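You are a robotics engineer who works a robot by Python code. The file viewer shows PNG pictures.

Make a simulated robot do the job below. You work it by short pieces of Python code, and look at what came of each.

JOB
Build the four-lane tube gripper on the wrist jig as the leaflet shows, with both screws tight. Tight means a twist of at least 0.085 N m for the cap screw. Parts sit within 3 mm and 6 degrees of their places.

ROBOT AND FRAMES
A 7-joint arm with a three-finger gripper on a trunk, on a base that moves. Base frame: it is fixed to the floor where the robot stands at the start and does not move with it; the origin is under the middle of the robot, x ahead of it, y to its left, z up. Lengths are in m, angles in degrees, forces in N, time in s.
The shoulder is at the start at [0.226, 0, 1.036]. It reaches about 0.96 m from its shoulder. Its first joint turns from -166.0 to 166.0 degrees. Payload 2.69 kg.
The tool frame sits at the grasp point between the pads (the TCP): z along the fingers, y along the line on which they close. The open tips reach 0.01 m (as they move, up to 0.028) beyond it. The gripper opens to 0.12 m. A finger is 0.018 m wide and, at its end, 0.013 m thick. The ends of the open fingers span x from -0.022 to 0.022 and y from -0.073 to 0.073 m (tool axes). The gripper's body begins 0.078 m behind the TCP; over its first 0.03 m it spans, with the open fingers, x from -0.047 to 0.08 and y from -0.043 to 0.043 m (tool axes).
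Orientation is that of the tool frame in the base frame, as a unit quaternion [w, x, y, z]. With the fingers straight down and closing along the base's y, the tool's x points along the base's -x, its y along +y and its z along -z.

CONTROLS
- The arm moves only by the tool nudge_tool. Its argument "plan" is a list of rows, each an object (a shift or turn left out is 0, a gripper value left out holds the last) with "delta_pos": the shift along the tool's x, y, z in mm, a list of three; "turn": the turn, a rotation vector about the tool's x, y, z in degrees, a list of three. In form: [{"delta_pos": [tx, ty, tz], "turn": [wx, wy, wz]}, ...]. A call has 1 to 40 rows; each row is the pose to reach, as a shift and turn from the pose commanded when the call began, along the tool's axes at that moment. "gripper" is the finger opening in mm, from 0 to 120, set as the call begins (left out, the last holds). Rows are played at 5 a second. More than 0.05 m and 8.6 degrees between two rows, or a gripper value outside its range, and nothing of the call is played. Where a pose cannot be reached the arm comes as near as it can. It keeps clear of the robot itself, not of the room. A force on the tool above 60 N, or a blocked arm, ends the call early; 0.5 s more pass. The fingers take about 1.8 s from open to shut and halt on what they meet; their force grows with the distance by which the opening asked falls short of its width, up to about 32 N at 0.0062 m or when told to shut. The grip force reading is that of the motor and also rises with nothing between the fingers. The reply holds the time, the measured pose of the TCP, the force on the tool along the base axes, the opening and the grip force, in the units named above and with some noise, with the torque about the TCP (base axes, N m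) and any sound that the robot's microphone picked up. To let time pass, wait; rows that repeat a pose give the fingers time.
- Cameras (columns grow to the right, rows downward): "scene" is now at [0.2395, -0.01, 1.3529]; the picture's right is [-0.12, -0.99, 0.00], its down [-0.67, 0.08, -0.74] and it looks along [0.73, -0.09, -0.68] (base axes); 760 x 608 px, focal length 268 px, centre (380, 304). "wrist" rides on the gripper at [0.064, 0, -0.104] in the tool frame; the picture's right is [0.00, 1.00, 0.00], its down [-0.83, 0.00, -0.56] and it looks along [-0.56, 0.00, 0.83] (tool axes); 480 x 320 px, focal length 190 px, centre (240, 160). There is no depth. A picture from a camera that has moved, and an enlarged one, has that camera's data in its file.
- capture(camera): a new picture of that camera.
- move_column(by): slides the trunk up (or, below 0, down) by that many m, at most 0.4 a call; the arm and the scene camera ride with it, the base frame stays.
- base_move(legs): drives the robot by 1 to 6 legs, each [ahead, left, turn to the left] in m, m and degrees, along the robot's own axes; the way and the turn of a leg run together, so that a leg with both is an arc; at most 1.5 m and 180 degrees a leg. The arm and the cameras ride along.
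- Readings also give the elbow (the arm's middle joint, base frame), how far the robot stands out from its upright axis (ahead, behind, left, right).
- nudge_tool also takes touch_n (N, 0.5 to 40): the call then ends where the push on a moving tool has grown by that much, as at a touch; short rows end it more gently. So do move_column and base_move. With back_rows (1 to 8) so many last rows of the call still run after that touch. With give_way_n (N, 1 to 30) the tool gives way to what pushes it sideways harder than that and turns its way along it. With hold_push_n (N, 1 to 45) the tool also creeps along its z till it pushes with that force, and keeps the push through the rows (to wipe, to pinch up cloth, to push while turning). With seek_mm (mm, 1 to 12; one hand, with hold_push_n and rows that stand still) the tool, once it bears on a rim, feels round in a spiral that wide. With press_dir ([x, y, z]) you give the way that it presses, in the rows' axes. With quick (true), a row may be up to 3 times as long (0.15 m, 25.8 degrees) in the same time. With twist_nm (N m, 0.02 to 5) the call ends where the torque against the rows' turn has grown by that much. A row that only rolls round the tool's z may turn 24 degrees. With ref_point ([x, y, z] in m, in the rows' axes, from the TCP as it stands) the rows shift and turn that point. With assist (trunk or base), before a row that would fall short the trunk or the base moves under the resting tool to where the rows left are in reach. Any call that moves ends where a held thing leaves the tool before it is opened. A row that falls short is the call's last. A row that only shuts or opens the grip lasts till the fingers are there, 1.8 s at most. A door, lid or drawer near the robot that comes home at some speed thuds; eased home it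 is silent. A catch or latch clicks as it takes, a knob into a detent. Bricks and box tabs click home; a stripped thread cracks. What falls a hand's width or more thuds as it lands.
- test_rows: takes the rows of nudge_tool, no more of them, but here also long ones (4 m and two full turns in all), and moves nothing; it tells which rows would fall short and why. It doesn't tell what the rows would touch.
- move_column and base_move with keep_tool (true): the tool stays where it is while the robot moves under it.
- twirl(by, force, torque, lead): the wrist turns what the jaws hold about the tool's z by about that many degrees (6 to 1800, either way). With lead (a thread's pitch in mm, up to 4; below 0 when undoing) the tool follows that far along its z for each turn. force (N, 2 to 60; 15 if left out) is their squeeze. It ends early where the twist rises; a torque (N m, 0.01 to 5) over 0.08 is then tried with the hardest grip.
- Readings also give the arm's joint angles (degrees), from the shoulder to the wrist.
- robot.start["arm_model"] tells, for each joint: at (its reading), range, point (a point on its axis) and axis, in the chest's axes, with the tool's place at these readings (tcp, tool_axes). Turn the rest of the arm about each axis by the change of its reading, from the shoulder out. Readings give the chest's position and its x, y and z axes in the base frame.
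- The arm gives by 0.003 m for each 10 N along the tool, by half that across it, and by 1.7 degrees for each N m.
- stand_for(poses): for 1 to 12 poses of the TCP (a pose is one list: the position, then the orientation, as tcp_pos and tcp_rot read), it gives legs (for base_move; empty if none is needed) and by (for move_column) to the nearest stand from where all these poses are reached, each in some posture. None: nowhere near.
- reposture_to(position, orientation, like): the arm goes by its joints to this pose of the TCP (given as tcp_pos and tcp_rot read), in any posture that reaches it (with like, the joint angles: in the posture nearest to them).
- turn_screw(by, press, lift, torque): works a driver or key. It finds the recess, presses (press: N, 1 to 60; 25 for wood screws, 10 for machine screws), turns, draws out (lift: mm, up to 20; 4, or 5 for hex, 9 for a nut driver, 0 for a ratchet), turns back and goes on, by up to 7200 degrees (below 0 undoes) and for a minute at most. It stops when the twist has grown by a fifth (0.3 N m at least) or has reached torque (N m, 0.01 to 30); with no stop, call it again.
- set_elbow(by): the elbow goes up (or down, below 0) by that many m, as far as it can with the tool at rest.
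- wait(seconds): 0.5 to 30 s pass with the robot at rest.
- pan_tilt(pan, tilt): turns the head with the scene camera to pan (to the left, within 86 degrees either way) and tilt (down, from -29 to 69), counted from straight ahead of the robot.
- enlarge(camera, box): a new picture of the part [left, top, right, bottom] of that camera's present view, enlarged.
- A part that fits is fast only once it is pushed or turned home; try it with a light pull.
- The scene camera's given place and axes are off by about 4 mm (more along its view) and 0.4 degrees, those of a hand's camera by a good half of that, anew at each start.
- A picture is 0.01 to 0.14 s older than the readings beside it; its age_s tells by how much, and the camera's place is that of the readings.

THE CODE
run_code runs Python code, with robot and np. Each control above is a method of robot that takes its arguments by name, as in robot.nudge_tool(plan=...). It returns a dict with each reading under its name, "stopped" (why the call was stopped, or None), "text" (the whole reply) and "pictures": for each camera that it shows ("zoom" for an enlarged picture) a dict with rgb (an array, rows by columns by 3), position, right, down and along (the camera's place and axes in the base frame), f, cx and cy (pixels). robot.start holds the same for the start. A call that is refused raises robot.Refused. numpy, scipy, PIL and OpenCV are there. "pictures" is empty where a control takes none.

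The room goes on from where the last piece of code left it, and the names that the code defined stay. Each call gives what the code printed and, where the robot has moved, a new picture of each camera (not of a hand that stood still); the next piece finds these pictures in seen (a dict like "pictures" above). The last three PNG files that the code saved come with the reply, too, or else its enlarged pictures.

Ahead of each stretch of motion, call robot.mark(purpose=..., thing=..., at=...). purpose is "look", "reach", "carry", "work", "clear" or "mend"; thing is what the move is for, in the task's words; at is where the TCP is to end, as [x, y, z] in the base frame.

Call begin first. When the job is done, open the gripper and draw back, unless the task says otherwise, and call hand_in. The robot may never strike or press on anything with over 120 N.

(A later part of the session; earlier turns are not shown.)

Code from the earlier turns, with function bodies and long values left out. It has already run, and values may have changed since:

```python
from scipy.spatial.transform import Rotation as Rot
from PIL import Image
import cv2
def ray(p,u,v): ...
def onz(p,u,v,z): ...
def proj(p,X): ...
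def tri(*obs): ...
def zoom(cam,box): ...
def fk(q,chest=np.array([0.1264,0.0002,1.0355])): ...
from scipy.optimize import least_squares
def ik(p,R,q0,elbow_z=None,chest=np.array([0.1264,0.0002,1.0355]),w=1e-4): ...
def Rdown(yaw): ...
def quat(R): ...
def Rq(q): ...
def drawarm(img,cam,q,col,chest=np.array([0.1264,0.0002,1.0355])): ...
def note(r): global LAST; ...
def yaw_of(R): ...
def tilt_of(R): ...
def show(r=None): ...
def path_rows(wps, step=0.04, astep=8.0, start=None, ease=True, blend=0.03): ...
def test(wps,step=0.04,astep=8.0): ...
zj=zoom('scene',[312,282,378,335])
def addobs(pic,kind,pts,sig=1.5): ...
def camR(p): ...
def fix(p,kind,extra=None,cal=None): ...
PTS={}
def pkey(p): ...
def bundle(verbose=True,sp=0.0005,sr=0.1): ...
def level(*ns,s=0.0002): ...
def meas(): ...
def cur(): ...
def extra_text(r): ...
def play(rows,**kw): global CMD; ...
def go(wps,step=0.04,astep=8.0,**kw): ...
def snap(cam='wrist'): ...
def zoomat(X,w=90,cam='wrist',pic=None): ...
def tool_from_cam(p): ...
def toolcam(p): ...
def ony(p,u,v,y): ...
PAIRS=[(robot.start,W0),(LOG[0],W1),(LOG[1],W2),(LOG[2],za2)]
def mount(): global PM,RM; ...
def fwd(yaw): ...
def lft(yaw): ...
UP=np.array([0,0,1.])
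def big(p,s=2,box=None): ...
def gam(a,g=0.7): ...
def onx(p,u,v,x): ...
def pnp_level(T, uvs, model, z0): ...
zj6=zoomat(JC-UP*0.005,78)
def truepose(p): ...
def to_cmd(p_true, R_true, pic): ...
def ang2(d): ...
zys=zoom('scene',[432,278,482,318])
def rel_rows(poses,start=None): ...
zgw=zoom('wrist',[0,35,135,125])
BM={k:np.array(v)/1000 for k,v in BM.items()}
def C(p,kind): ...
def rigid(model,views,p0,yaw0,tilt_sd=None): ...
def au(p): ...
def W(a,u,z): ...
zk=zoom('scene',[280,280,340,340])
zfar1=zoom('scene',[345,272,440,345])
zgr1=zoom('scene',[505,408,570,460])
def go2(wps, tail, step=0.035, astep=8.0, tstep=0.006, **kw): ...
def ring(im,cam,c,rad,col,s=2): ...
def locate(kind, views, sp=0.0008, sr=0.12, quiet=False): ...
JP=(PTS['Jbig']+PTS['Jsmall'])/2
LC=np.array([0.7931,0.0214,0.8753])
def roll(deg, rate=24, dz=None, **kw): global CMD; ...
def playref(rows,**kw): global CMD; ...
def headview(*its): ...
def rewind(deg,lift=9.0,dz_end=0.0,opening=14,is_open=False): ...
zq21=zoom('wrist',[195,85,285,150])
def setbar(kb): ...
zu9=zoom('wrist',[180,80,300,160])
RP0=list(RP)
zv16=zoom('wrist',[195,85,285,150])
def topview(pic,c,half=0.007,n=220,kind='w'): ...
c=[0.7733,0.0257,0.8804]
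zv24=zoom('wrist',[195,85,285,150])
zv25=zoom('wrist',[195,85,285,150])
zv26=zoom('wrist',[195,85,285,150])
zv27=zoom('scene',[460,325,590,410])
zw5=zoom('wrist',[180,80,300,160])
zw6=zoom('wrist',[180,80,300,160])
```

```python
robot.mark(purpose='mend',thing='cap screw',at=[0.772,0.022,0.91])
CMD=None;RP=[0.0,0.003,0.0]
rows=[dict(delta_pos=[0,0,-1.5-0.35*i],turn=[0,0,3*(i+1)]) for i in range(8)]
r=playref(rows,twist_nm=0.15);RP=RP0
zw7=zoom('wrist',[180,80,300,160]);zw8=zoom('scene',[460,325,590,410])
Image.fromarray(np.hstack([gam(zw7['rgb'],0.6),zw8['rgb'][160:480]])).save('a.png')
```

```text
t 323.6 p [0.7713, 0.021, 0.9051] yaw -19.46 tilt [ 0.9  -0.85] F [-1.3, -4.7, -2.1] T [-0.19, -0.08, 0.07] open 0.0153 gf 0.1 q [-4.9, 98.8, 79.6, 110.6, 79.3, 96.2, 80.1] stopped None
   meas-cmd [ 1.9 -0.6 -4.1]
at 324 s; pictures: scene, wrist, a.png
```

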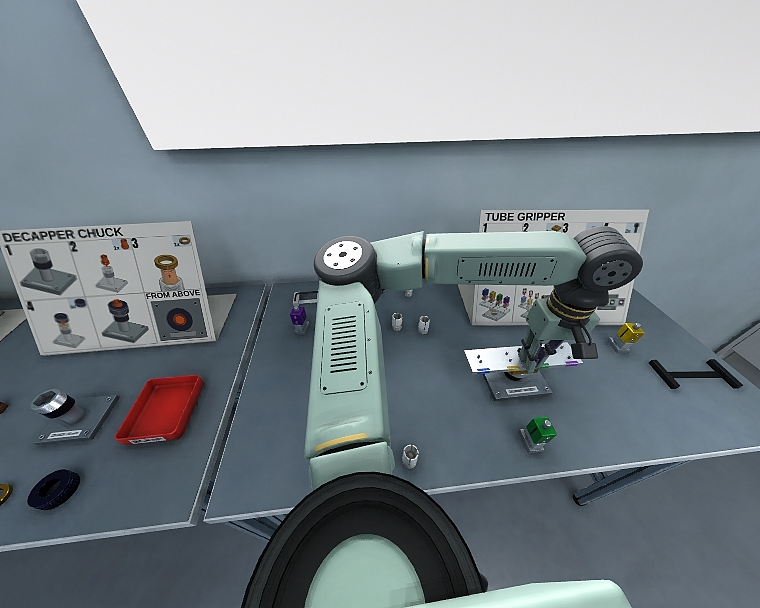

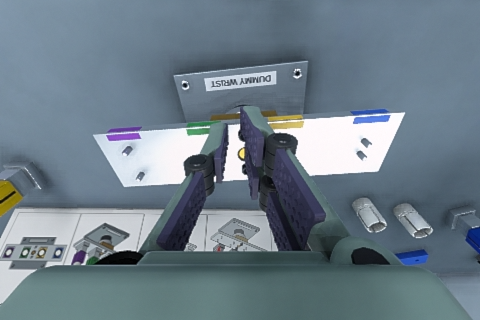

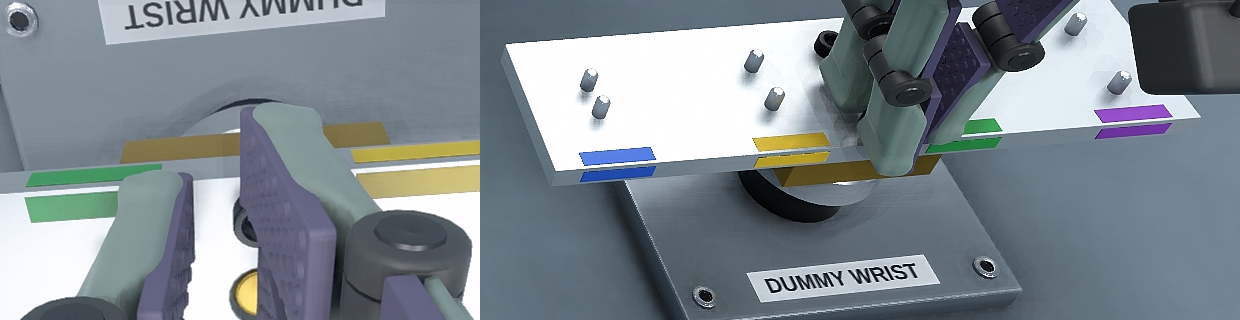

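```python
RP=[0.0,0.003,0.0]
rows=[dict(delta_pos=[0,-0.5,2.0],turn=[0,0,-2]),dict(delta_pos=[0,-1,3.5],turn=[0,0,-6])]+[dict(delta_pos=[0,-1,3.5],turn=[0,0,-6-5*(i+1)]) for i in range(8)]
r=playref(rows,twist_nm=0.16);RP=RP0
R=meas()[1];print('F tool',R.T@np.array(r['wrist_force']))
zw9=zoom('wrist',[180,80,300,160]);zw10=zoom('scene',[460,325,590,410])
Image.fromarray(np.hstack([gam(zw9['rgb'],0.6),zw10['rgb'][160:480]])).save('a.png')
```

```text
t 326.7 p [0.7741, 0.0214, 0.9044] yaw 19.92 tilt [ 0.23 -0.66] F [0.0, -1.4, 0.3] T [-0.05, -0.08, -0.06] open 0.0162 gf 0.2 q [-5.5, 101.4, 81.7, 109.8, 77.0, 93.4, 42.1] stopped stopped in row 10: the torque grew by the amount asked; the commanded pose is now the measured one
['stopped in row 10: the torque grew by the amount asked; the commanded pose is now the measured one']
   meas-cmd [ 3.   0.8 -1.4]
F tool [ 0.4771 -1.3198 -0.2839]
at 327 s; pictures: scene, wrist, a.png
```

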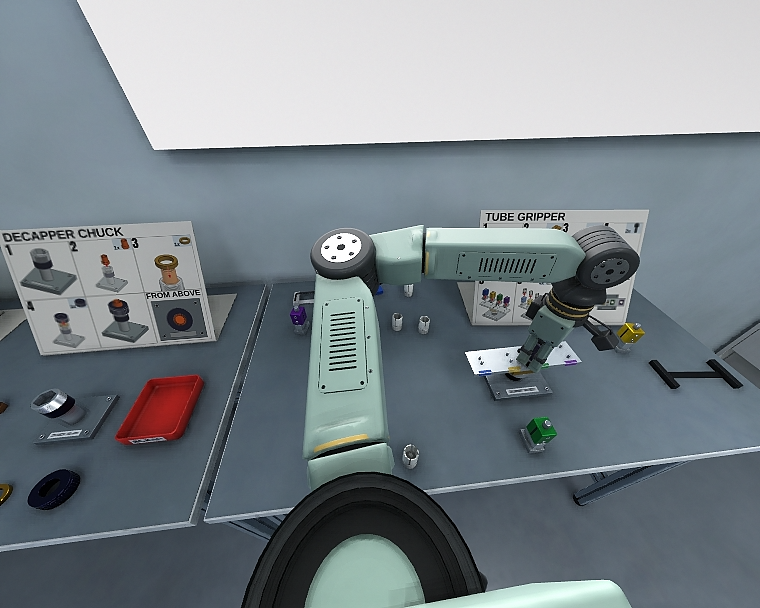

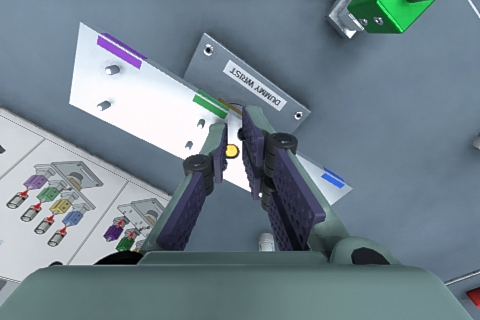

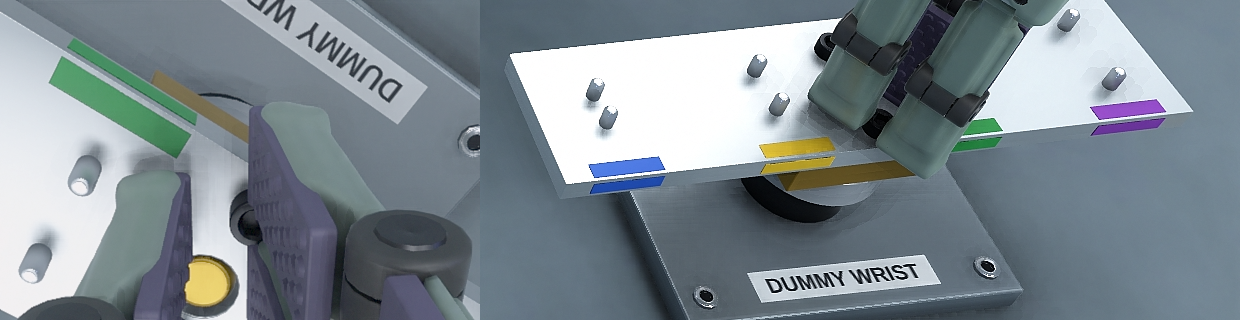

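```python
CMD=None;RP=[0.0,0.003,0.0]
rows=[dict(delta_pos=[0,1.5,-0.8],turn=[0,0,3])]+[dict(delta_pos=[0,1.5,-0.8],turn=[0,0,3+6*(i+1)]) for i in range(14)]
r=playref(rows,twist_nm=0.26);RP=RP0
R=meas()[1];print('F tool',R.T@np.array(r['wrist_force']))
zw11=zoom('wrist',[180,80,300,160]);zw12=zoom('scene',[460,325,590,410])
Image.fromarray(np.hstack([gam(zw11['rgb'],0.6),zw12['rgb'][160:480]])).save('a.png')
```

```text
t 330.0 p [0.7698, 0.0251, 0.905] yaw -67.25 tilt [ 0.1  -0.48] F [0.5, -0.5, 0.2] T [0.03, 0.02, 0.02] open 0.0162 gf 0.0 q [-4.8, 96.1, 77.8, 110.6, 80.3, 98.7, 127.6] stopped None
   meas-cmd [-0.   0.6 -0.1]
F tool [-0.6561  0.2674 -0.195 ]
at 330 s; pictures: scene, wrist, a.png
```

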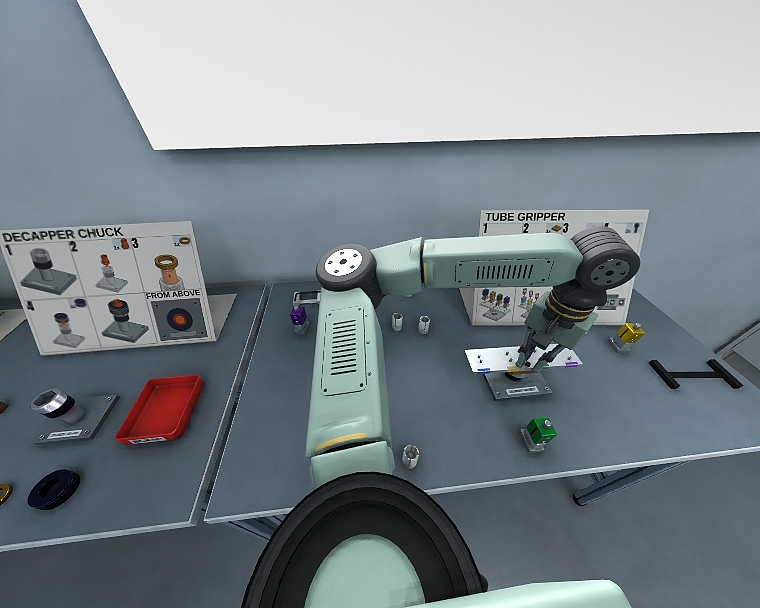

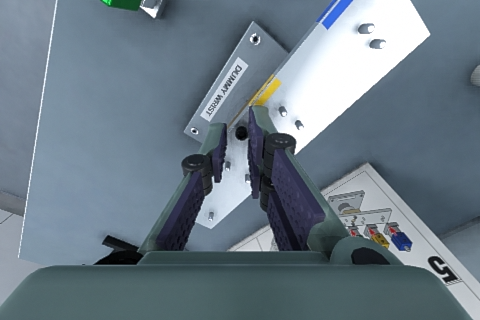

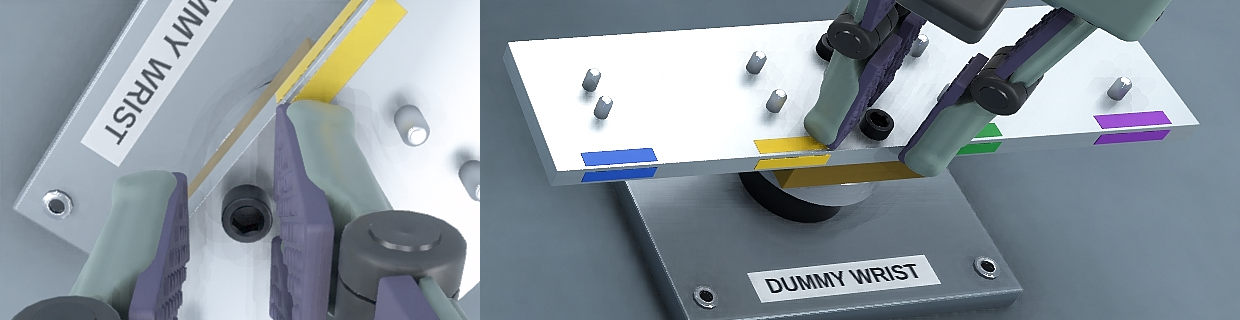

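```python
zw13=zoom('wrist',[200,105,281,159])
tl=[]
for nm,p in (('289',zu9),('305',zv16),('315',zv24),('330',zw13)):
    a=topview(p,c,0.008,260);cv2.putText(a,nm,(3,16),0,0.6,(255,0,0),2);tl.append(a)
Image.fromarray(np.hstack(tl)).save('a.png')
```

```text
at 330 s; pictures: a.png
```

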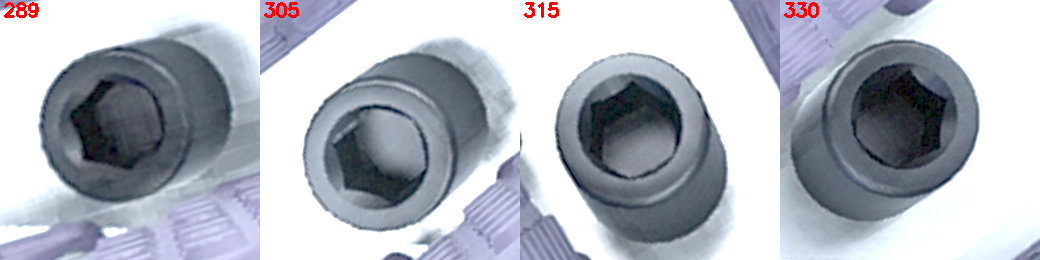

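```python
robot.mark(purpose='mend',thing='lane bar',at=[LC[0],LC[1],0.894])
a,R=truepose(zw13);CMD=((a+meas()[0])/2,meas()[1])
r=play([dict(delta_pos=[0,0,z]) for z in (-7,-13)])
p1,R1=cur();y0=yaw_of(R1);deg=76.7-y0;n=int(np.ceil((deg-8)/23.9))
rows=[dict(delta_pos=[0,0,0],turn=[0,0,round(-(deg-8)*(i+1)/n,2)]) for i in range(n)]
pc=np.array([0.7928,0.0213,0.894])
for z,s in ((23,0.6),(19,1),(12,1),(6,1),(2,1),(0,1)):
    pp=p1+(pc-p1)*s;pp[2]=pc[2]+z/1000
    rows.append(dict(delta_pos=[round(float(x),2) for x in R1.T@(pp-p1)*1000],turn=[0,0,round(-deg,2)]))
r=play(rows,gripper=68)
zx1=zoom('wrist',[120,20,360,180])
```

```text
t 330.9 p [0.77, 0.0242, 0.9188] yaw -67.00 tilt [ 0.13 -0.64] F [-0.8, -0.6, 0.1] T [0.0, -0.04, 0.03] open 0.0162 gf 0.0 q [-5.2, 99.8, 78.6, 109.9, 77.1, 96.8, 128.1] stopped None
   meas-cmd mm [-0.2 -1.   0.2] deg [-0.16 -0.03  0.25] chest z 1.0339
t 333.5 p [0.7917, 0.0205, 0.8937] yaw 76.77 tilt [ 0.12 -0.34] F [0.0, 0.4, -0.4] T [-0.01, -0.01, 0.01] open 0.0676 gf 0.1 q [-6.9, 105.6, 86.4, 108.2, 74.4, 88.3, -10.7] stopped None
   meas-cmd mm [-1.1 -0.8 -0.3] deg [ 0.14 -0.03  0.07] chest z 1.0307
at 334 s; pictures: scene, wrist, 454_zoom.png
```

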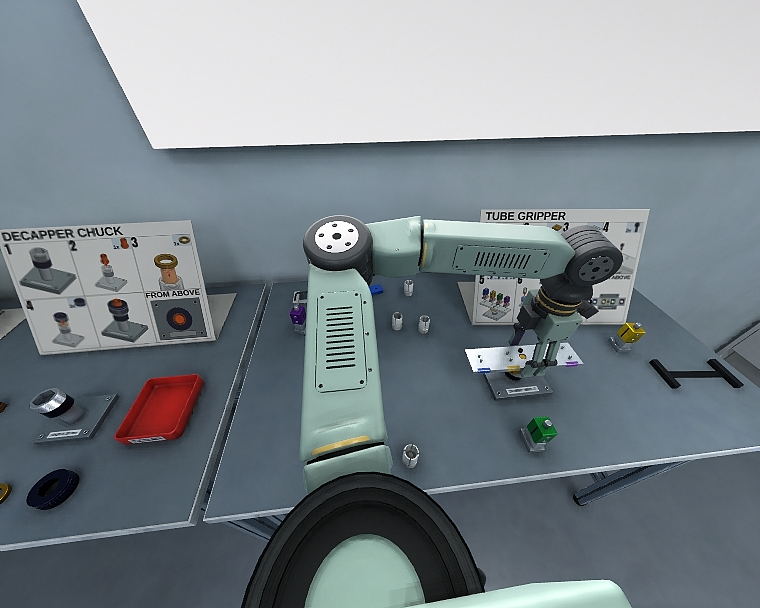

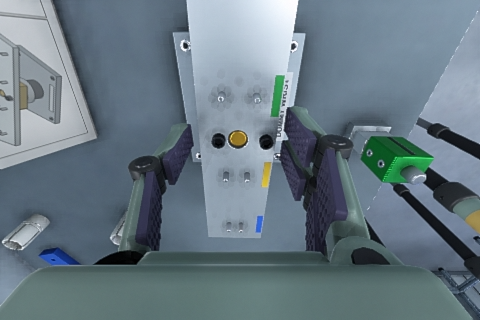

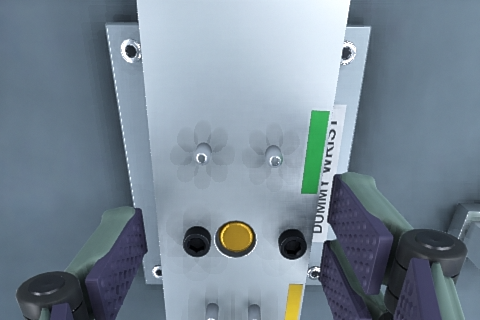

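```python
r=play([dict(delta_pos=[0,0,0])]*2,gripper=52)
r=play([dict(delta_pos=[0,0,0])],gripper=66)
zx2=zoom('wrist',[120,20,360,180]);zx3=zoom('wrist',[150,120,330,240]);zx4=zoom('wrist',[335,115,440,190])
Image.fromarray(np.hstack([zx2['rgb'],zx3['rgb'],zx4['rgb']])).save('a.png')
```

```text
t 334.5 p [0.7915, 0.0205, 0.8938] yaw 76.93 tilt [ 0.27 -0.52] F [-1.1, -2.2, -0.9] T [0.01, 0.01, 0.0] open 0.0559 gf 19.3 q [-7.0, 105.6, 86.3, 108.3, 74.4, 88.2, -10.8] stopped None
['mean force: [-0.49, -0.72, 0.04]']
   meas-cmd mm [-1.3 -0.8 -0.2] deg [-0.04 -0.17  0.23] chest z 1.0306
t 335.1 p [0.7918, 0.0208, 0.8938] yaw 76.93 tilt [ 0.27 -0.52] F [0.1, 0.9, -0.6] T [-0.02, -0.01, -0.02] open 0.0661 gf 0.1 q [-7.0, 105.6, 86.3, 108.3, 74.5, 88.2, -10.8] stopped None
['mean force: [-0.49, -1.4, 0.11]']
   meas-cmd mm [-1.  -0.5 -0.2] deg [-0.04 -0.17  0.23] chest z 1.0307
at 335 s; pictures: scene, wrist, a.png
```

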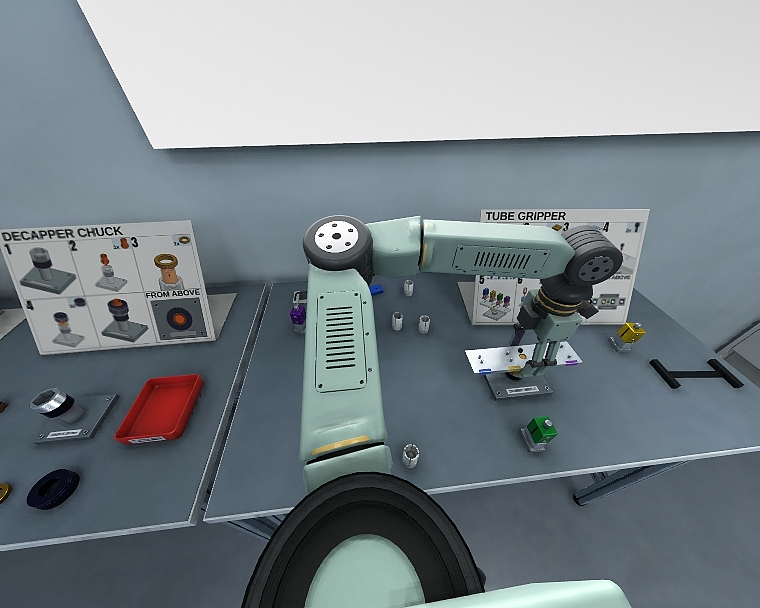

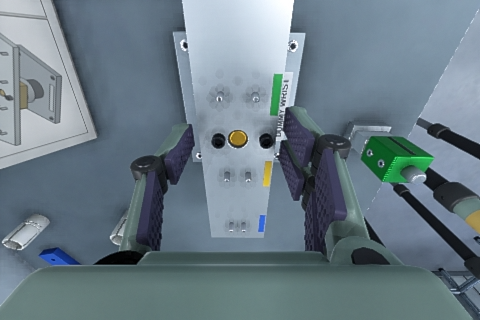

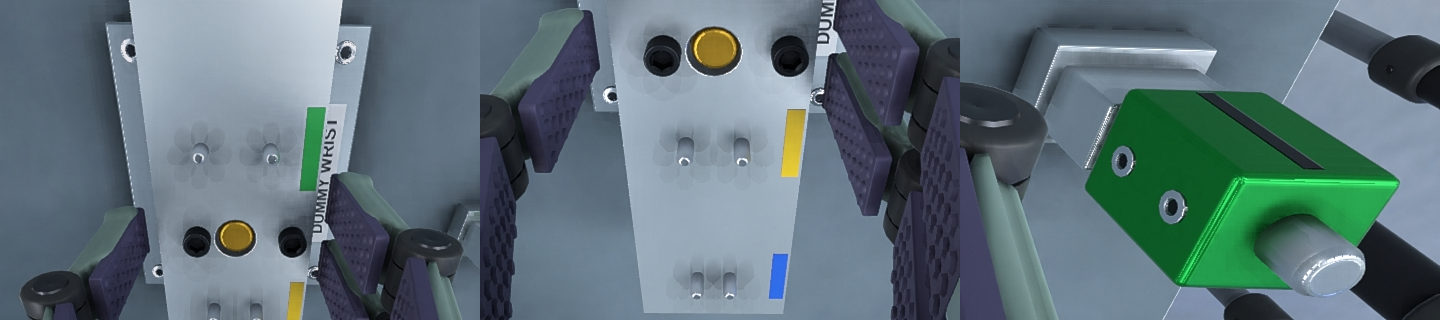

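```python
locate('w',[(zx2,dict(JBR=(105,24),JFR=(370,26),JsFR=(346,52),JsBR=(129,50)),0.8),(zx3,dict(JsBL=(131,96),JBL=(114,111)),1)],quiet=True)
vw=[(C(zx2,'w'),dict(h=(235,239),pGb=(272,159),pGf=(198,159)),0.8),(C(zx3,'w'),dict(h=(234,51),pYb=(262,161),pYf=(204,161),pBb=(250,295),pBf=(217,295),FR=(164,313),BR=(303,314)),1)]
kb9=rigid(BM,vw,[0.793,0.021,0.875],-103,tilt_sd=0.1);setbar(kb9)
def modmodel(d):
    L,Wd,z0,z1,bl,bw,bh,zp=d;M={'pin':np.array([0,0,zp])}
    for n,sx,sy in (('BL',1,1),('BR',1,-1),('FL',-1,1),('FR',-1,-1)):
        M['t'+n]=np.array([sx*L,sy*Wd,z1]);M['b'+n]=np.array([sx*L,sy*Wd,z0]);M['p'+n]=np.array([sx*bl,sy*bw,bh]);M['f'+n]=np.array([sx*bl,sy*bw,0])
    return M
gv=[(fix(zgr1,'s'),dict(tBL=(338,118),tBR=(499,102),tFR=(611,308),tFL=(441,324),pin=(506,174),bBL=(250,217),bFL=(345,415),bFR=(512,401),pBL=(183,246),pFL=(296,500),pFR=(463,485),fBL=(160,277),fFL=(277,526),fFR=(432,511)),3),
    (C(zgw,'w'),dict(tFL=(8,129),tBL=(171,131),tBR=(236,269),tFR=(90,265),pin=(66,219),bBL=(296,105),bBR=(341,221),pFL=(222,88),pBL=(376,93),pBR=(410,200),fBL=(397,89),fBR=(427,192)),2),
    (C(zx4,'w'),dict(tBR=(278,177),tFR=(440,181),tBL=(218,287),pin=(378,274),bBR=(168,90),bBL=(125,187),pBR=(101,45),pFR=(256,49),fBR=(88,27),fFR=(223,30)),2)]
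def f(x):
    M=modmodel(x[4:]);R=Rot.from_euler('z',x[3]).as_matrix()
    return np.concatenate([(proj(c_,R@M[n]+x[:3])-uv)/s for c_,p_,s in gv for n,uv in p_.items()]+[[(x[2]-0.7995)/0.0005]])
s=least_squares(f,[0.663,0.088,0.7995,-0.2,0.017,0.014,0.033,0.07,0.021,0.014,0.01,0.083],x_scale=1e-3,loss='soft_l1')
print(s.x[:3],np.degrees(s.x[3]),(s.x[4:]*1000).round(1),np.abs(s.fun).max())
MD=s.x[4:];MM=modmodel(MD);MOD={'G':(s.x[:3],np.degrees(s.x[3]))}
def onplane(views,p0,yaw0,z=0.7995,model=None):
    model=model or MM
    def f(x):
        R=Rot.from_euler('z',x[2]).as_matrix()
        return np.concatenate([(proj(c_,R@model[n]+[x[0],x[1],z])-uv)/s for c_,p_,s in views for n,uv in p_.items()])
    s=least_squares(f,[p0[0],p0[1],np.radians(yaw0)],x_scale=[1e-3,1e-3,1e-2],loss='soft_l1');print(s.x[:2],np.degrees(s.x[2]).round(1),np.abs(s.fun).max().round(1))
    return np.array([s.x[0],s.x[1],z]),np.degrees(s.x[2])
MOD['P']=onplane([(C(zk,'s'),dict(tFL=(175,343),tFR=(272,356),tBR=(320,271),pin=(238,269),bFL=(206,443),bFR=(304,453),bBR=(346,371),pFL=(218,514),pFR=(317,526),pBR=(371,418),fFL=(225,544),fFR=(323,555)),2)],[1.117,0.477],-30)
MOD['B']=onplane([(C(zfar1,'s'),dict(tBL=(66,263),tBR=(141,238),tFR=(179,293),tFL=(103,320),pin=(120,247),bFL=(109,398),bFR=(183,372),pFL=(115,454),pFR=(191,429),pBL=(71,379),fFL=(118,475),fFR=(192,450)),2)],[1.07,0.303],10)
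MOD['Y']=onplane([(C(zys,'s'),dict(tBL=(326,128),tBR=(476,148),tFR=(469,254),tFL=(313,232),pin=(407,136),bFL=(279,378),bFR=(428,403),pFL=(251,483),pFR=(402,509),fFL=(245,525),fFR=(392,551)),3)],[0.778,-0.294],-25)
```

```text
rigid [0.7929 0.0223 0.875 ] tilt [-0.02  0.  ] yaw -103.11 sd [0.14 0.25 0.39] [0.1  0.1  0.11] max res 1.4
[0.6618 0.0835 0.7995] -14.75062793693979 [15.2 13.2 34.9 70.8 19.5 13.8 11.3 83.5] 6.05209433134101
[1.1048 0.4614] -29.0 1.2
[1.0687 0.3033] 6.9 1.0
[ 0.7728 -0.2922] -21.8 1.2
at 335 s; pictures: none, as the robot has not moved
```

```python
GZ=0.066
def over_module(k,via,yaw):
    m,my=MOD[k];Rt=Rdown(yaw);pt=np.array([m[0],m[1],0])-Rt@np.array([0,0.0005,0])
    return go2(via+[(pt+UP*0.922,Rt)],pt+UP*0.895,step=0.045,tstep=0.009,gripper=54)
p0,R0=cur()
robot.mark(purpose='clear',thing='lane bar',at=[p0[0],p0[1],0.93])
r=go([(p0+UP*0.028,R0)],step=0.02)
CMD=(CMD[0],Rdown(76.7)) if False else CMD
m,my=MOD['P']
robot.mark(purpose='reach',thing='purple module',at=[m[0],m[1],0.7995+GZ])
r=over_module('P',[(W(0.79,0.27,0.945),Rdown(75)),(W(0.95,0.68,0.945),Rdown(63))],my+90)
w=snap();PAIRS.append((r,w));print(truepose(w)[0],yaw_of(truepose(w)[1]))
zm1=zoom('wrist',[165,70,315,170])
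```

```text
t 336.0 p [0.7925, 0.0207, 0.9208] yaw 76.93 tilt [ 0.27 -0.52] F [0.2, 0.1, 0.6] T [-0.01, 0.01, -0.03] open 0.0661 gf 0.0 q [-7.1, 107.4, 83.9, 107.0, 72.0, 90.2, -10.1] stopped None
   meas-cmd mm [-0.3 -0.6 -1.2] deg [-0.04 -0.17  0.23] chest z 1.0307
t 340.0 p [1.1054, 0.461, 0.895] yaw 61.44 tilt [ 0.06 -0.1 ] F [-0.1, -0.8, -1.0] T [-0.02, 0.0, -0.04] open 0.0539 gf 0.0 q [-62.2, 98.1, 83.4, 92.4, 81.6, 96.1, 75.1] stopped None
   meas-cmd mm [ 0.2 -0.2  0. ] deg [-0.1  -0.06  0.47] chest z 1.033
[1.1058 0.4628 0.8947] 61.41554076681944
at 340 s; pictures: scene, wrist, 465_zoom.png
```

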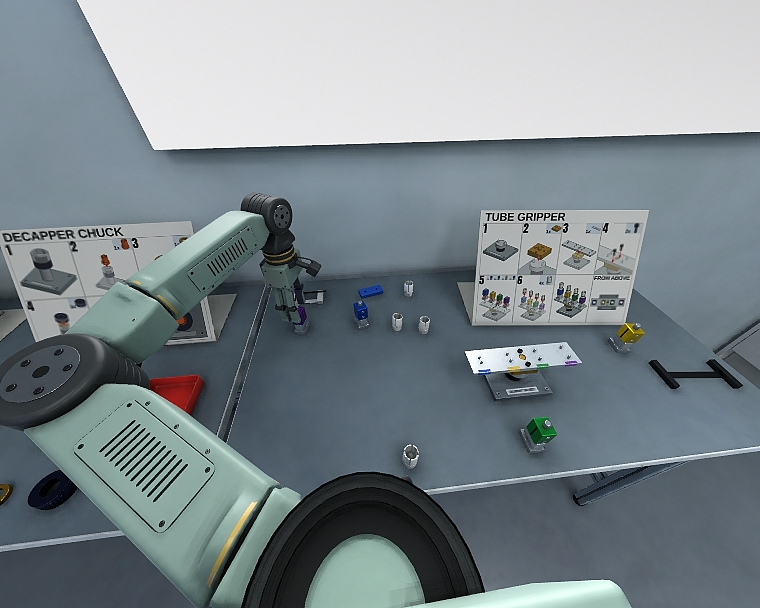

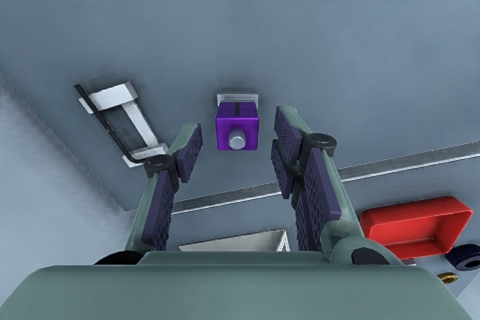

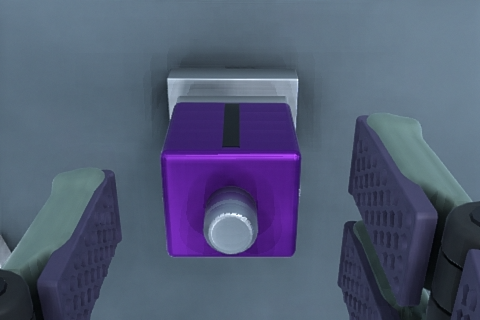

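```python
def in_tool(pic,pts,z0,sig=1.0,zsd=None,model=None):
    # upright module in the tool frame (camera on its right side, front toward tool +y)
    model=model or MM;T=toolcam(pic);B=np.array([[0,-1,0],[-1,0,0],[0,0,-1.]])
    def f(x):
        R=Rot.from_euler('z',x[3]).as_matrix()@B
        e=[(proj(T,R@model[n]+x[:3])-uv)/sig for n,uv in pts.items()]
        if zsd: e.append([(x[2]-z0)/zsd])
        return np.concatenate(e)
    s=least_squares(f,[0,0,z0,0],x_scale=[1e-3]*3+[1e-2],loss='soft_l1');print('in tool',(s.x[:3]*1000).round(2),np.degrees(s.x[3]).round(2),np.abs(s.fun).max().round(1))
    return s.x[:3]*1000,np.degrees(s.x[3])
h,hr=in_tool(zm1,dict(tBR=(162,152),tFR=(300,153),tFL=(294,255),tBL=(170,255),pin=(231,235),pBR=(167,78),pFR=(298,79),fBR=(169,69),fFR=(296,70)),0.0953,zsd=0.0007)
def descend_close(h,hr):
    dz=h[2]-GZ*1000
    r=play([dict(delta_pos=[round(h[0],2),round(h[1]-0.5,2),round(dz*s,2)],turn=[0,0,round(hr,2)]) for s in (0.3,0.62,0.87,1)])
    return play([dict(delta_pos=[0,0,0])]*2,gripper=0)
r=descend_close(h,hr)
zm2=zoom('wrist',[165,85,315,185])
```

```text
in tool [ 0.89  0.28 95.04] -0.19 2.8
t 341.2 p [1.1053, 0.4601, 0.8674] yaw 61.44 tilt [ 0.06 -0.1 ] F [-0.7, 0.1, 0.2] T [0.0, 0.0, -0.01] open 0.0539 gf 0.1 q [-62.3, 96.1, 85.6, 93.6, 83.6, 94.0, 74.5] stopped None
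   meas-cmd mm [ 0.3 -0.2  1.4] deg [-0.1  -0.06  0.28] chest z 1.033
t 342.4 p [1.1049, 0.4601, 0.8673] yaw 61.44 tilt [ 0.06 -0.1 ] F [0.2, -0.9, 0.5] T [0.0, 0.06, -0.03] open 0.032 gf 32.1 q [-62.3, 96.1, 85.6, 93.6, 83.6, 94.0, 74.5] stopped None
['mean force: [-0.19, 0.09, 0.21]']
   meas-cmd mm [-0.1 -0.2  1.3] deg [-0.1  -0.06  0.28] chest z 1.033
at 342 s; pictures: scene, wrist, 469_zoom.png
```

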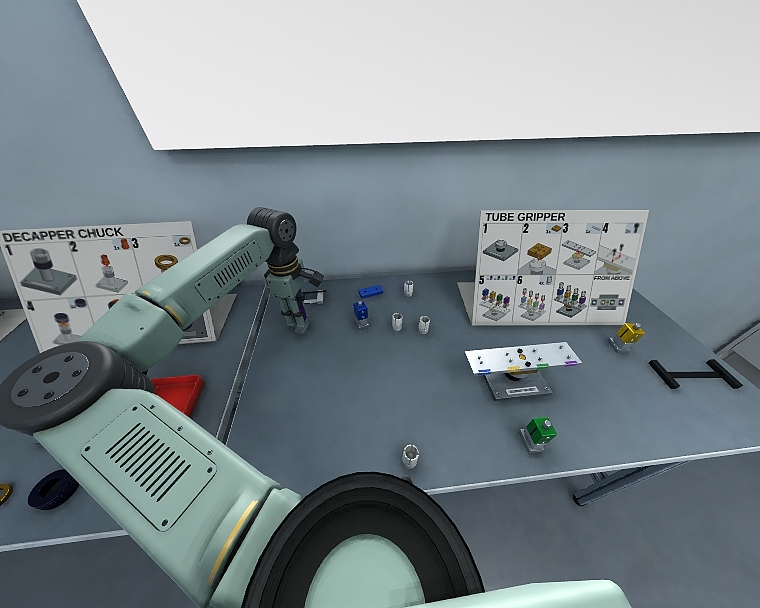

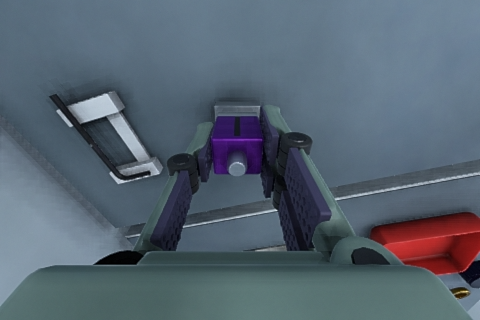

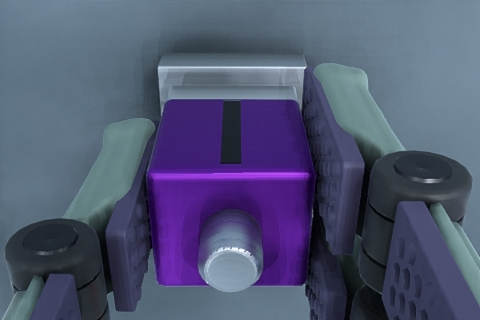

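```python
HELD=in_tool(zm2,dict(tBR=(147,172),tFR=(314,173),tFL=(304,285),tBL=(159,284),pin=(231,268),pBR=(159,66),pFR=(306,67),fBR=(161,53),fFR=(304,54)),0.0672,zsd=0.0007)
BYAW=kb9[1]+90
def lane(k): 
    c=(PTS['Lp'+k+'b']+PTS['Lp'+k+'f'])/2;c[2]=0.8753;return c
def hover_pose(k,held,gap):
    h,hr=held;Rt=Rdown(BYAW+90+hr);return lane(k)+UP*gap-Rt@h/1000,Rt
pt,Rt=hover_pose('P',HELD,0.0133);print(pt,yaw_of(Rt))
robot.mark(purpose='carry',thing='purple module',at=list(map(float,pt-UP*0.0133)))
p0,R0=cur()
r=go2([(p0+UP*0.045,R0),(W(0.93,0.66,0.965),Rdown(65)),(W(0.78,0.16,0.975),Rdown(76)),(pt+UP*0.014,Rt)],pt,step=0.035,tstep=0.005)
w=snap();PAIRS.append((r,w));print(truepose(w)[0],yaw_of(truepose(w)[1]))
zm3=zoom('wrist',[165,65,315,165]);zm4=zoom('scene',[535,325,605,381])
```

```text
in tool [-1.06  0.46 66.93] -0.06 2.9
[ 0.7716 -0.0709  0.9555] 76.82437640156286
t 347.7 p [0.7705, -0.072, 0.9554] yaw 76.93 tilt [0.25 0.05] F [0.3, -0.5, -1.0] T [-0.02, 0.01, -0.01] open 0.032 gf 32.4 q [9.5, 110.8, 87.8, 87.8, 69.6, 92.9, -7.4] stopped None
   meas-cmd mm [-1.1 -1.1 -0.1] deg [ 0.05 -0.25  0.1 ] chest z 1.0316
[ 0.7706 -0.0719  0.9565] 76.80094182996292
at 348 s; pictures: scene, wrist, 473_zoom.png, 474_zoom.png
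```

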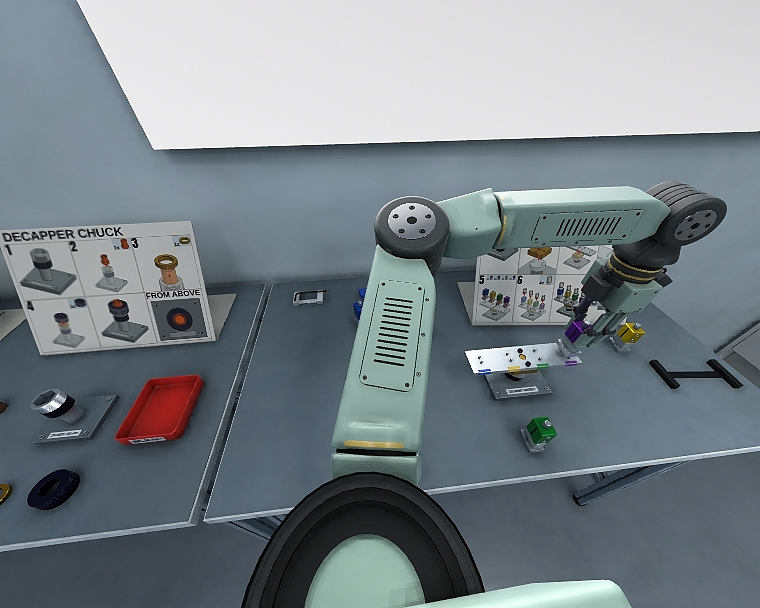

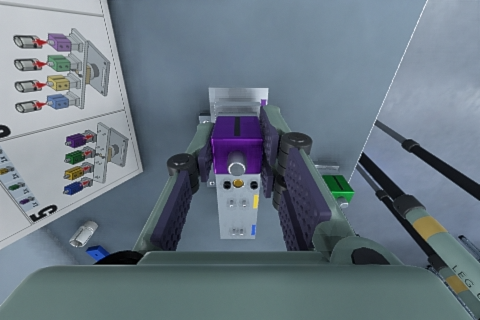

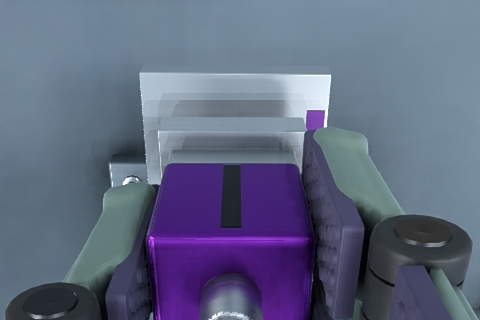

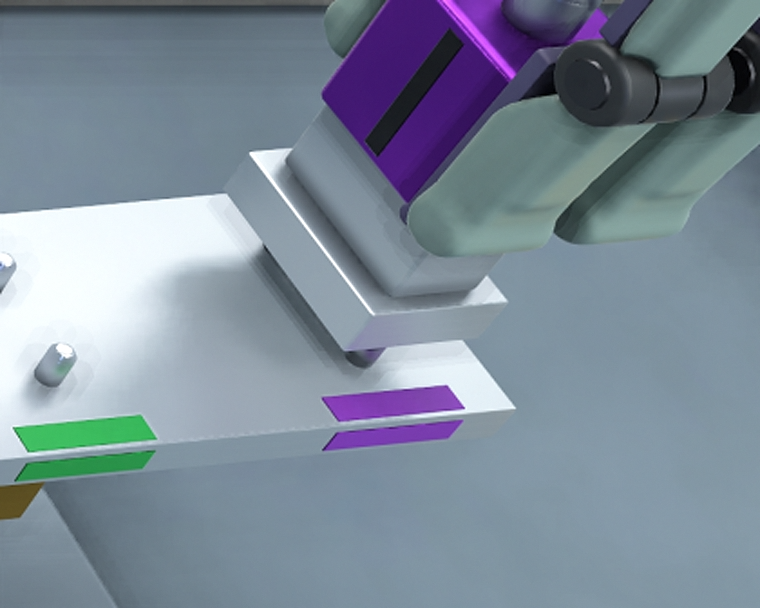

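```python
zm5=zoom('wrist',[178,165,298,245])
Image.fromarray(zm5['rgb']).save('a.png')
```

```text
at 348 s; pictures: a.png
```

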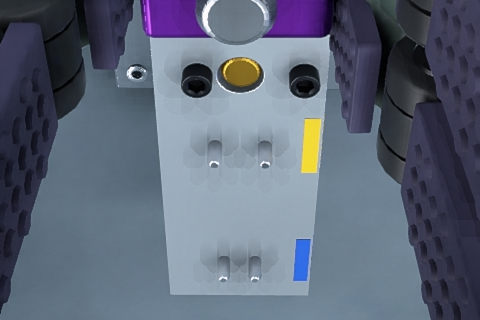

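```python
locate('w',[(zm3,dict(LFL=(139,72),LBL=(332,73)),0.8),(zm5,dict(Lh=(240,75),LpYf=(214,165),LpYb=(265,165),LpBf=(223,278),LpBb=(256,278),LFR=(171,294),LBR=(307,295)),1.0)])
locate('s',[(zm4,dict(LBL=(516,407),LpGb=(63,350)),2)])
vw=[(C(zm3,'w'),dict(tBR=(147,236),tFR=(314,237),pBR=(159,130),pFR=(306,131),fBR=(161,117),fFR=(304,118)),1.5),(C(zm5,'w'),dict(pin=(236,15)),2)]
vs=[(C(zm4,'s'),dict(pBL=(250,152),pFL=(373,315),pFR=(508,301),fBL=(224,193),fFL=(344,350),fFR=(481,340)),2)]
km=rigid(MM,vw+vs,lane('P')+UP*0.013,BYAW,tilt_sd=0.3);rigid(MM,vs,lane('P')+UP*0.013,BYAW,tilt_sd=0.1)
a,R=truepose(zm3);print('by in-hand',a+R@HELD[0]/1000,'lane',lane('P'),BYAW)
```

```text
locate w [-0.6 -0.4  1.2] [-0.03  0.05 -0.16] res [-0.1 -0.2 -1.2  0.9  0.3  0.2  0.3 -2.2  0.2 -1.8  0.6 -0.1 -0.8  0.2 -0.3  0.9  1.4  1.1]
locate s [-0.   0.2 -0. ] [-0.05 -0.    0.01] res [ 0.1 -0.3 -0.1  0.4]
rigid [ 0.7711 -0.0704  0.8879] tilt [-0.04 -0.06] yaw -12.76 sd [0.17 0.19 0.23] [0.21 0.18 0.36] max res 3.0
rigid [ 0.7697 -0.0675  0.8905] tilt [0.   0.01] yaw -13.29 sd [1.81 4.45 4.28] [0.1  0.1  0.58] max res 1.3
by in-hand [ 0.7715 -0.0706  0.8884] lane [ 0.7714 -0.0698  0.8753] -13.11380440379925
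at 348 s; pictures: none, as the robot has not moved
```

```python
def lower(dl,gap,touch=6,dyaw=0,extra=5):
    p0,R0=cur();R1=Rot.from_euler('z',dyaw,degrees=True).as_matrix()@R0;dl=np.array([dl[0],dl[1],0])
    zs=np.arange(1.5,gap*1000+extra+0.1,1.9)
    r=play(rel_rows([(p0+dl-UP*z/1000,R1) for z in zs]),touch_n=touch)
    w=snap();print('true',truepose(w)[0]);return r
r=lower([0.0002,0.0007],0.013,dyaw=-0.2)
zm6=zoom('scene',[535,325,605,381])
```

```text
t 349.7 p [0.77, -0.0709, 0.946] yaw 76.68 tilt [ 0.28 -0.36] F [-0.5, -0.5, -1.3] T [0.02, 0.01, -0.01] open 0.032 gf 31.3 q [9.0, 110.2, 88.3, 89.0, 70.3, 91.8, -7.8] stopped stopped in row 7: the force on the tool changed by as much as was asked; the commanded pose now lies on the row's line, as far along as the tool got
["stopped in row 7: the force on the tool changed by as much as was asked; the commanded pose now lies on the row's line, as far along as the tool got"]
   meas-cmd mm [-1.8 -0.7  7.2] deg [-0.36 -0.28  0.05] chest z 1.0315
true [ 0.7721 -0.07    0.9465]
at 350 s; pictures: scene, wrist, 479_zoom.png
```

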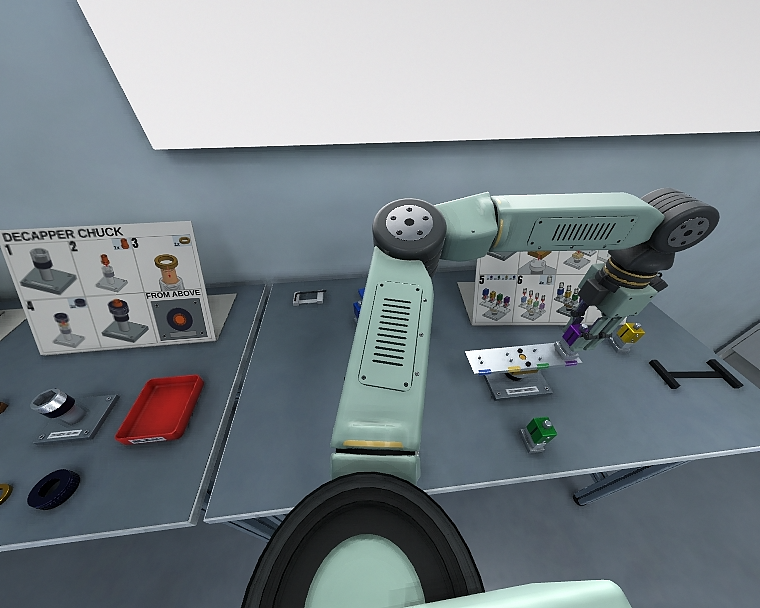

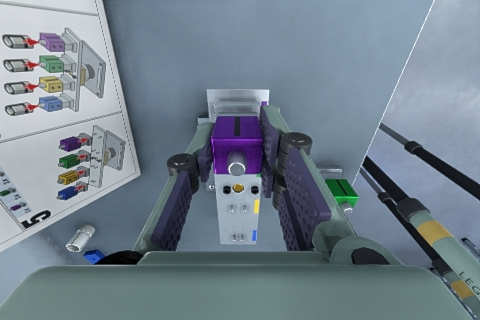

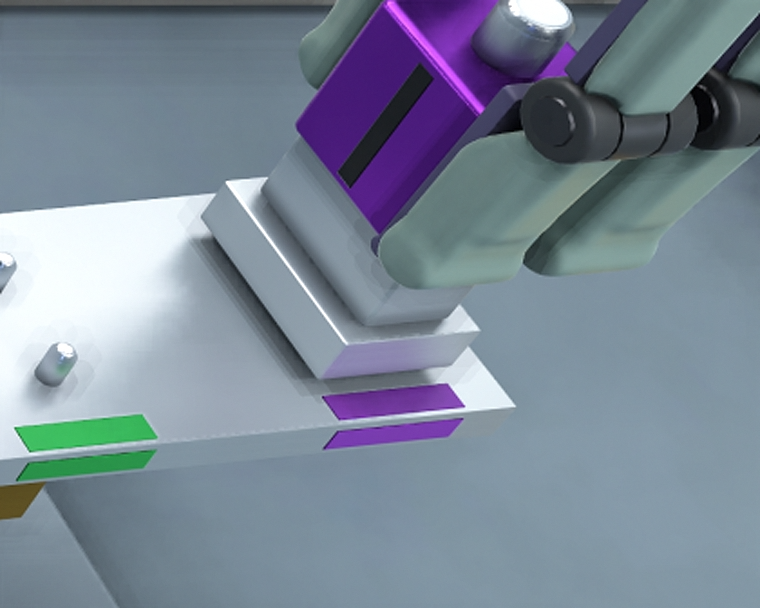

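```python
robot.mark(purpose='work',thing='purple module',at=[0.7716,-0.0705,0.9425])
r=play([dict(delta_pos=[0,0,0])]*6,hold_push_n=12)
print('true',truepose(snap())[0])
zm7=zoom('scene',[460,315,605,410])
```

```text
t 351.0 p [0.7692, -0.0725, 0.9416] yaw 76.77 tilt [ 0.14 -0.18] F [-1.3, -6.5, 9.8] T [0.04, 0.01, -0.04] open 0.032 gf 32.3 q [9.3, 109.7, 88.7, 88.7, 70.5, 91.6, -7.6] stopped None
['mean force: [-0.36, -4.75, 6.74]', 'heard: snap']
   meas-cmd mm [-0.8 -1.6 -4.4] deg [0.18 0.14 0.09] chest z 1.0317
true [ 0.7715 -0.072   0.9424]
at 351 s; pictures: scene, wrist, 483_zoom.png
```

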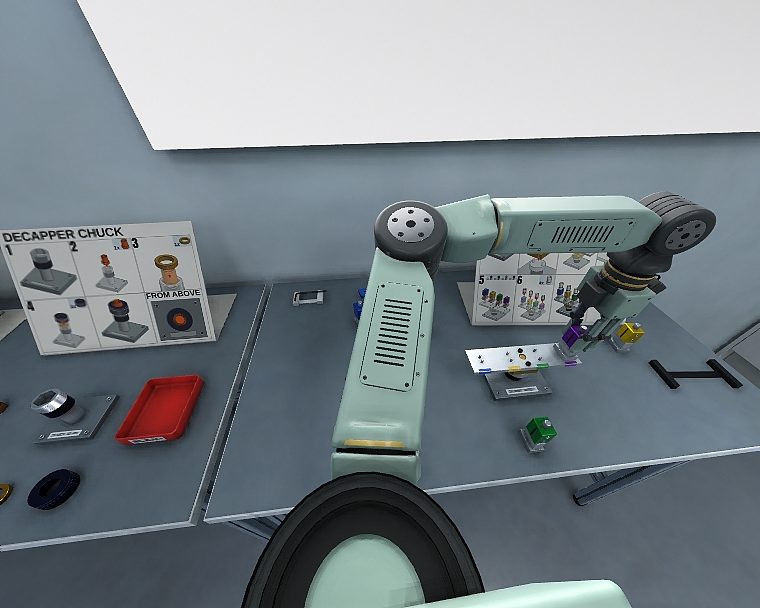

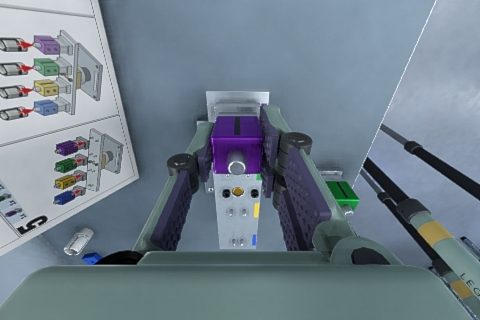

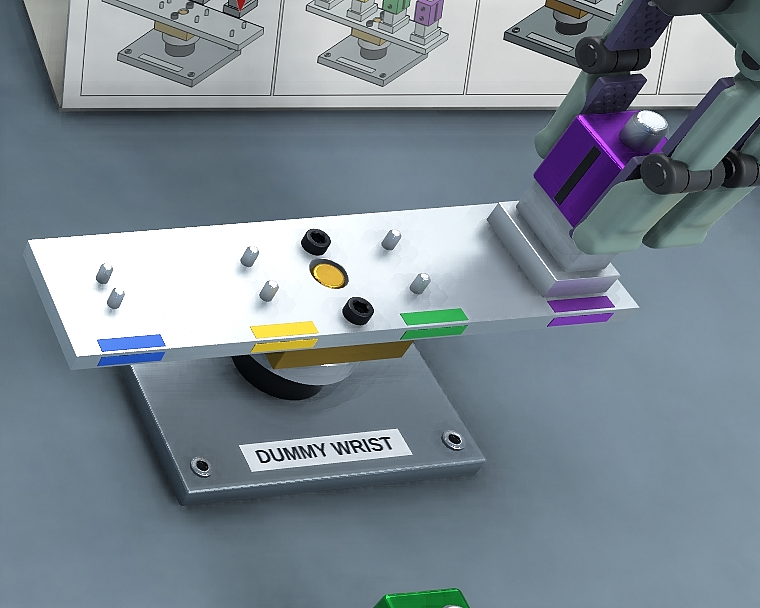

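```python
def release(opening=52,up=0.058):
    global CMD
    CMD=None;p0,R0=cur()
    r=play([dict(delta_pos=[0,0,0])],gripper=opening)
    CMD=None;p0,R0=cur()
    return go([(p0+UP*up,R0)],step=0.03)
robot.mark(purpose='clear',thing='purple module',at=[0.7716,-0.0705,1.0])
r=release()
zm8=zoom('scene',[460,315,605,410])
cj=C(zj,'s')
def circ(cam,uvs,c0,r0):
    def f(x):
        return [np.linalg.norm((onz(cam,u,v,x[0])-c0)[:2])-x[1] for u,v in uvs]
    s=least_squares(f,[0.849,r0],x_scale=1e-3);return s.x,np.abs(s.fun).max()
print('flange top',circ(cj,[(273,228),(487,218),(385,149),(372,290),(300,272),(460,268)],JP,0.026))
print('flange top, hand cam',circ(C(zj6,'w'),[(98,135),(377,135),(238,231),(130,195),(345,197)],JP,0.026))
```

```text
t 352.6 p [0.7692, -0.0725, 0.942] yaw 76.77 tilt [ 0.05 -0.25] F [-0.2, -0.3, -0.8] T [0.0, 0.02, 0.02] open 0.0522 gf 0.1 q [9.3, 109.7, 88.6, 88.7, 70.4, 91.6, -7.7] stopped None
['mean force: [-0.06, 0.35, -0.23]']
   meas-cmd mm [0.  0.  0.4] deg [-0.07  0.09 -0.  ] chest z 1.0316
t 353.6 p [0.7693, -0.0717, 0.9932] yaw 76.77 tilt [ 0.05 -0.25] F [0.0, -0.5, 0.4] T [0.01, -0.02, -0.02] open 0.0522 gf 0.0 q [10.0, 113.2, 85.5, 84.8, 67.3, 95.9, -6.1] stopped None
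   meas-cmd mm [ 0.1  0.8 -6.8] deg [0. 0. 0.] chest z 1.0316
flange top (array([0.8484, 0.0258]), np.float64(0.0014614033565123995))
flange top, hand cam (array([0.8494, 0.0259]), np.float64(0.0008464277743962419))
at 354 s; pictures: scene, wrist, 487_zoom.png
```

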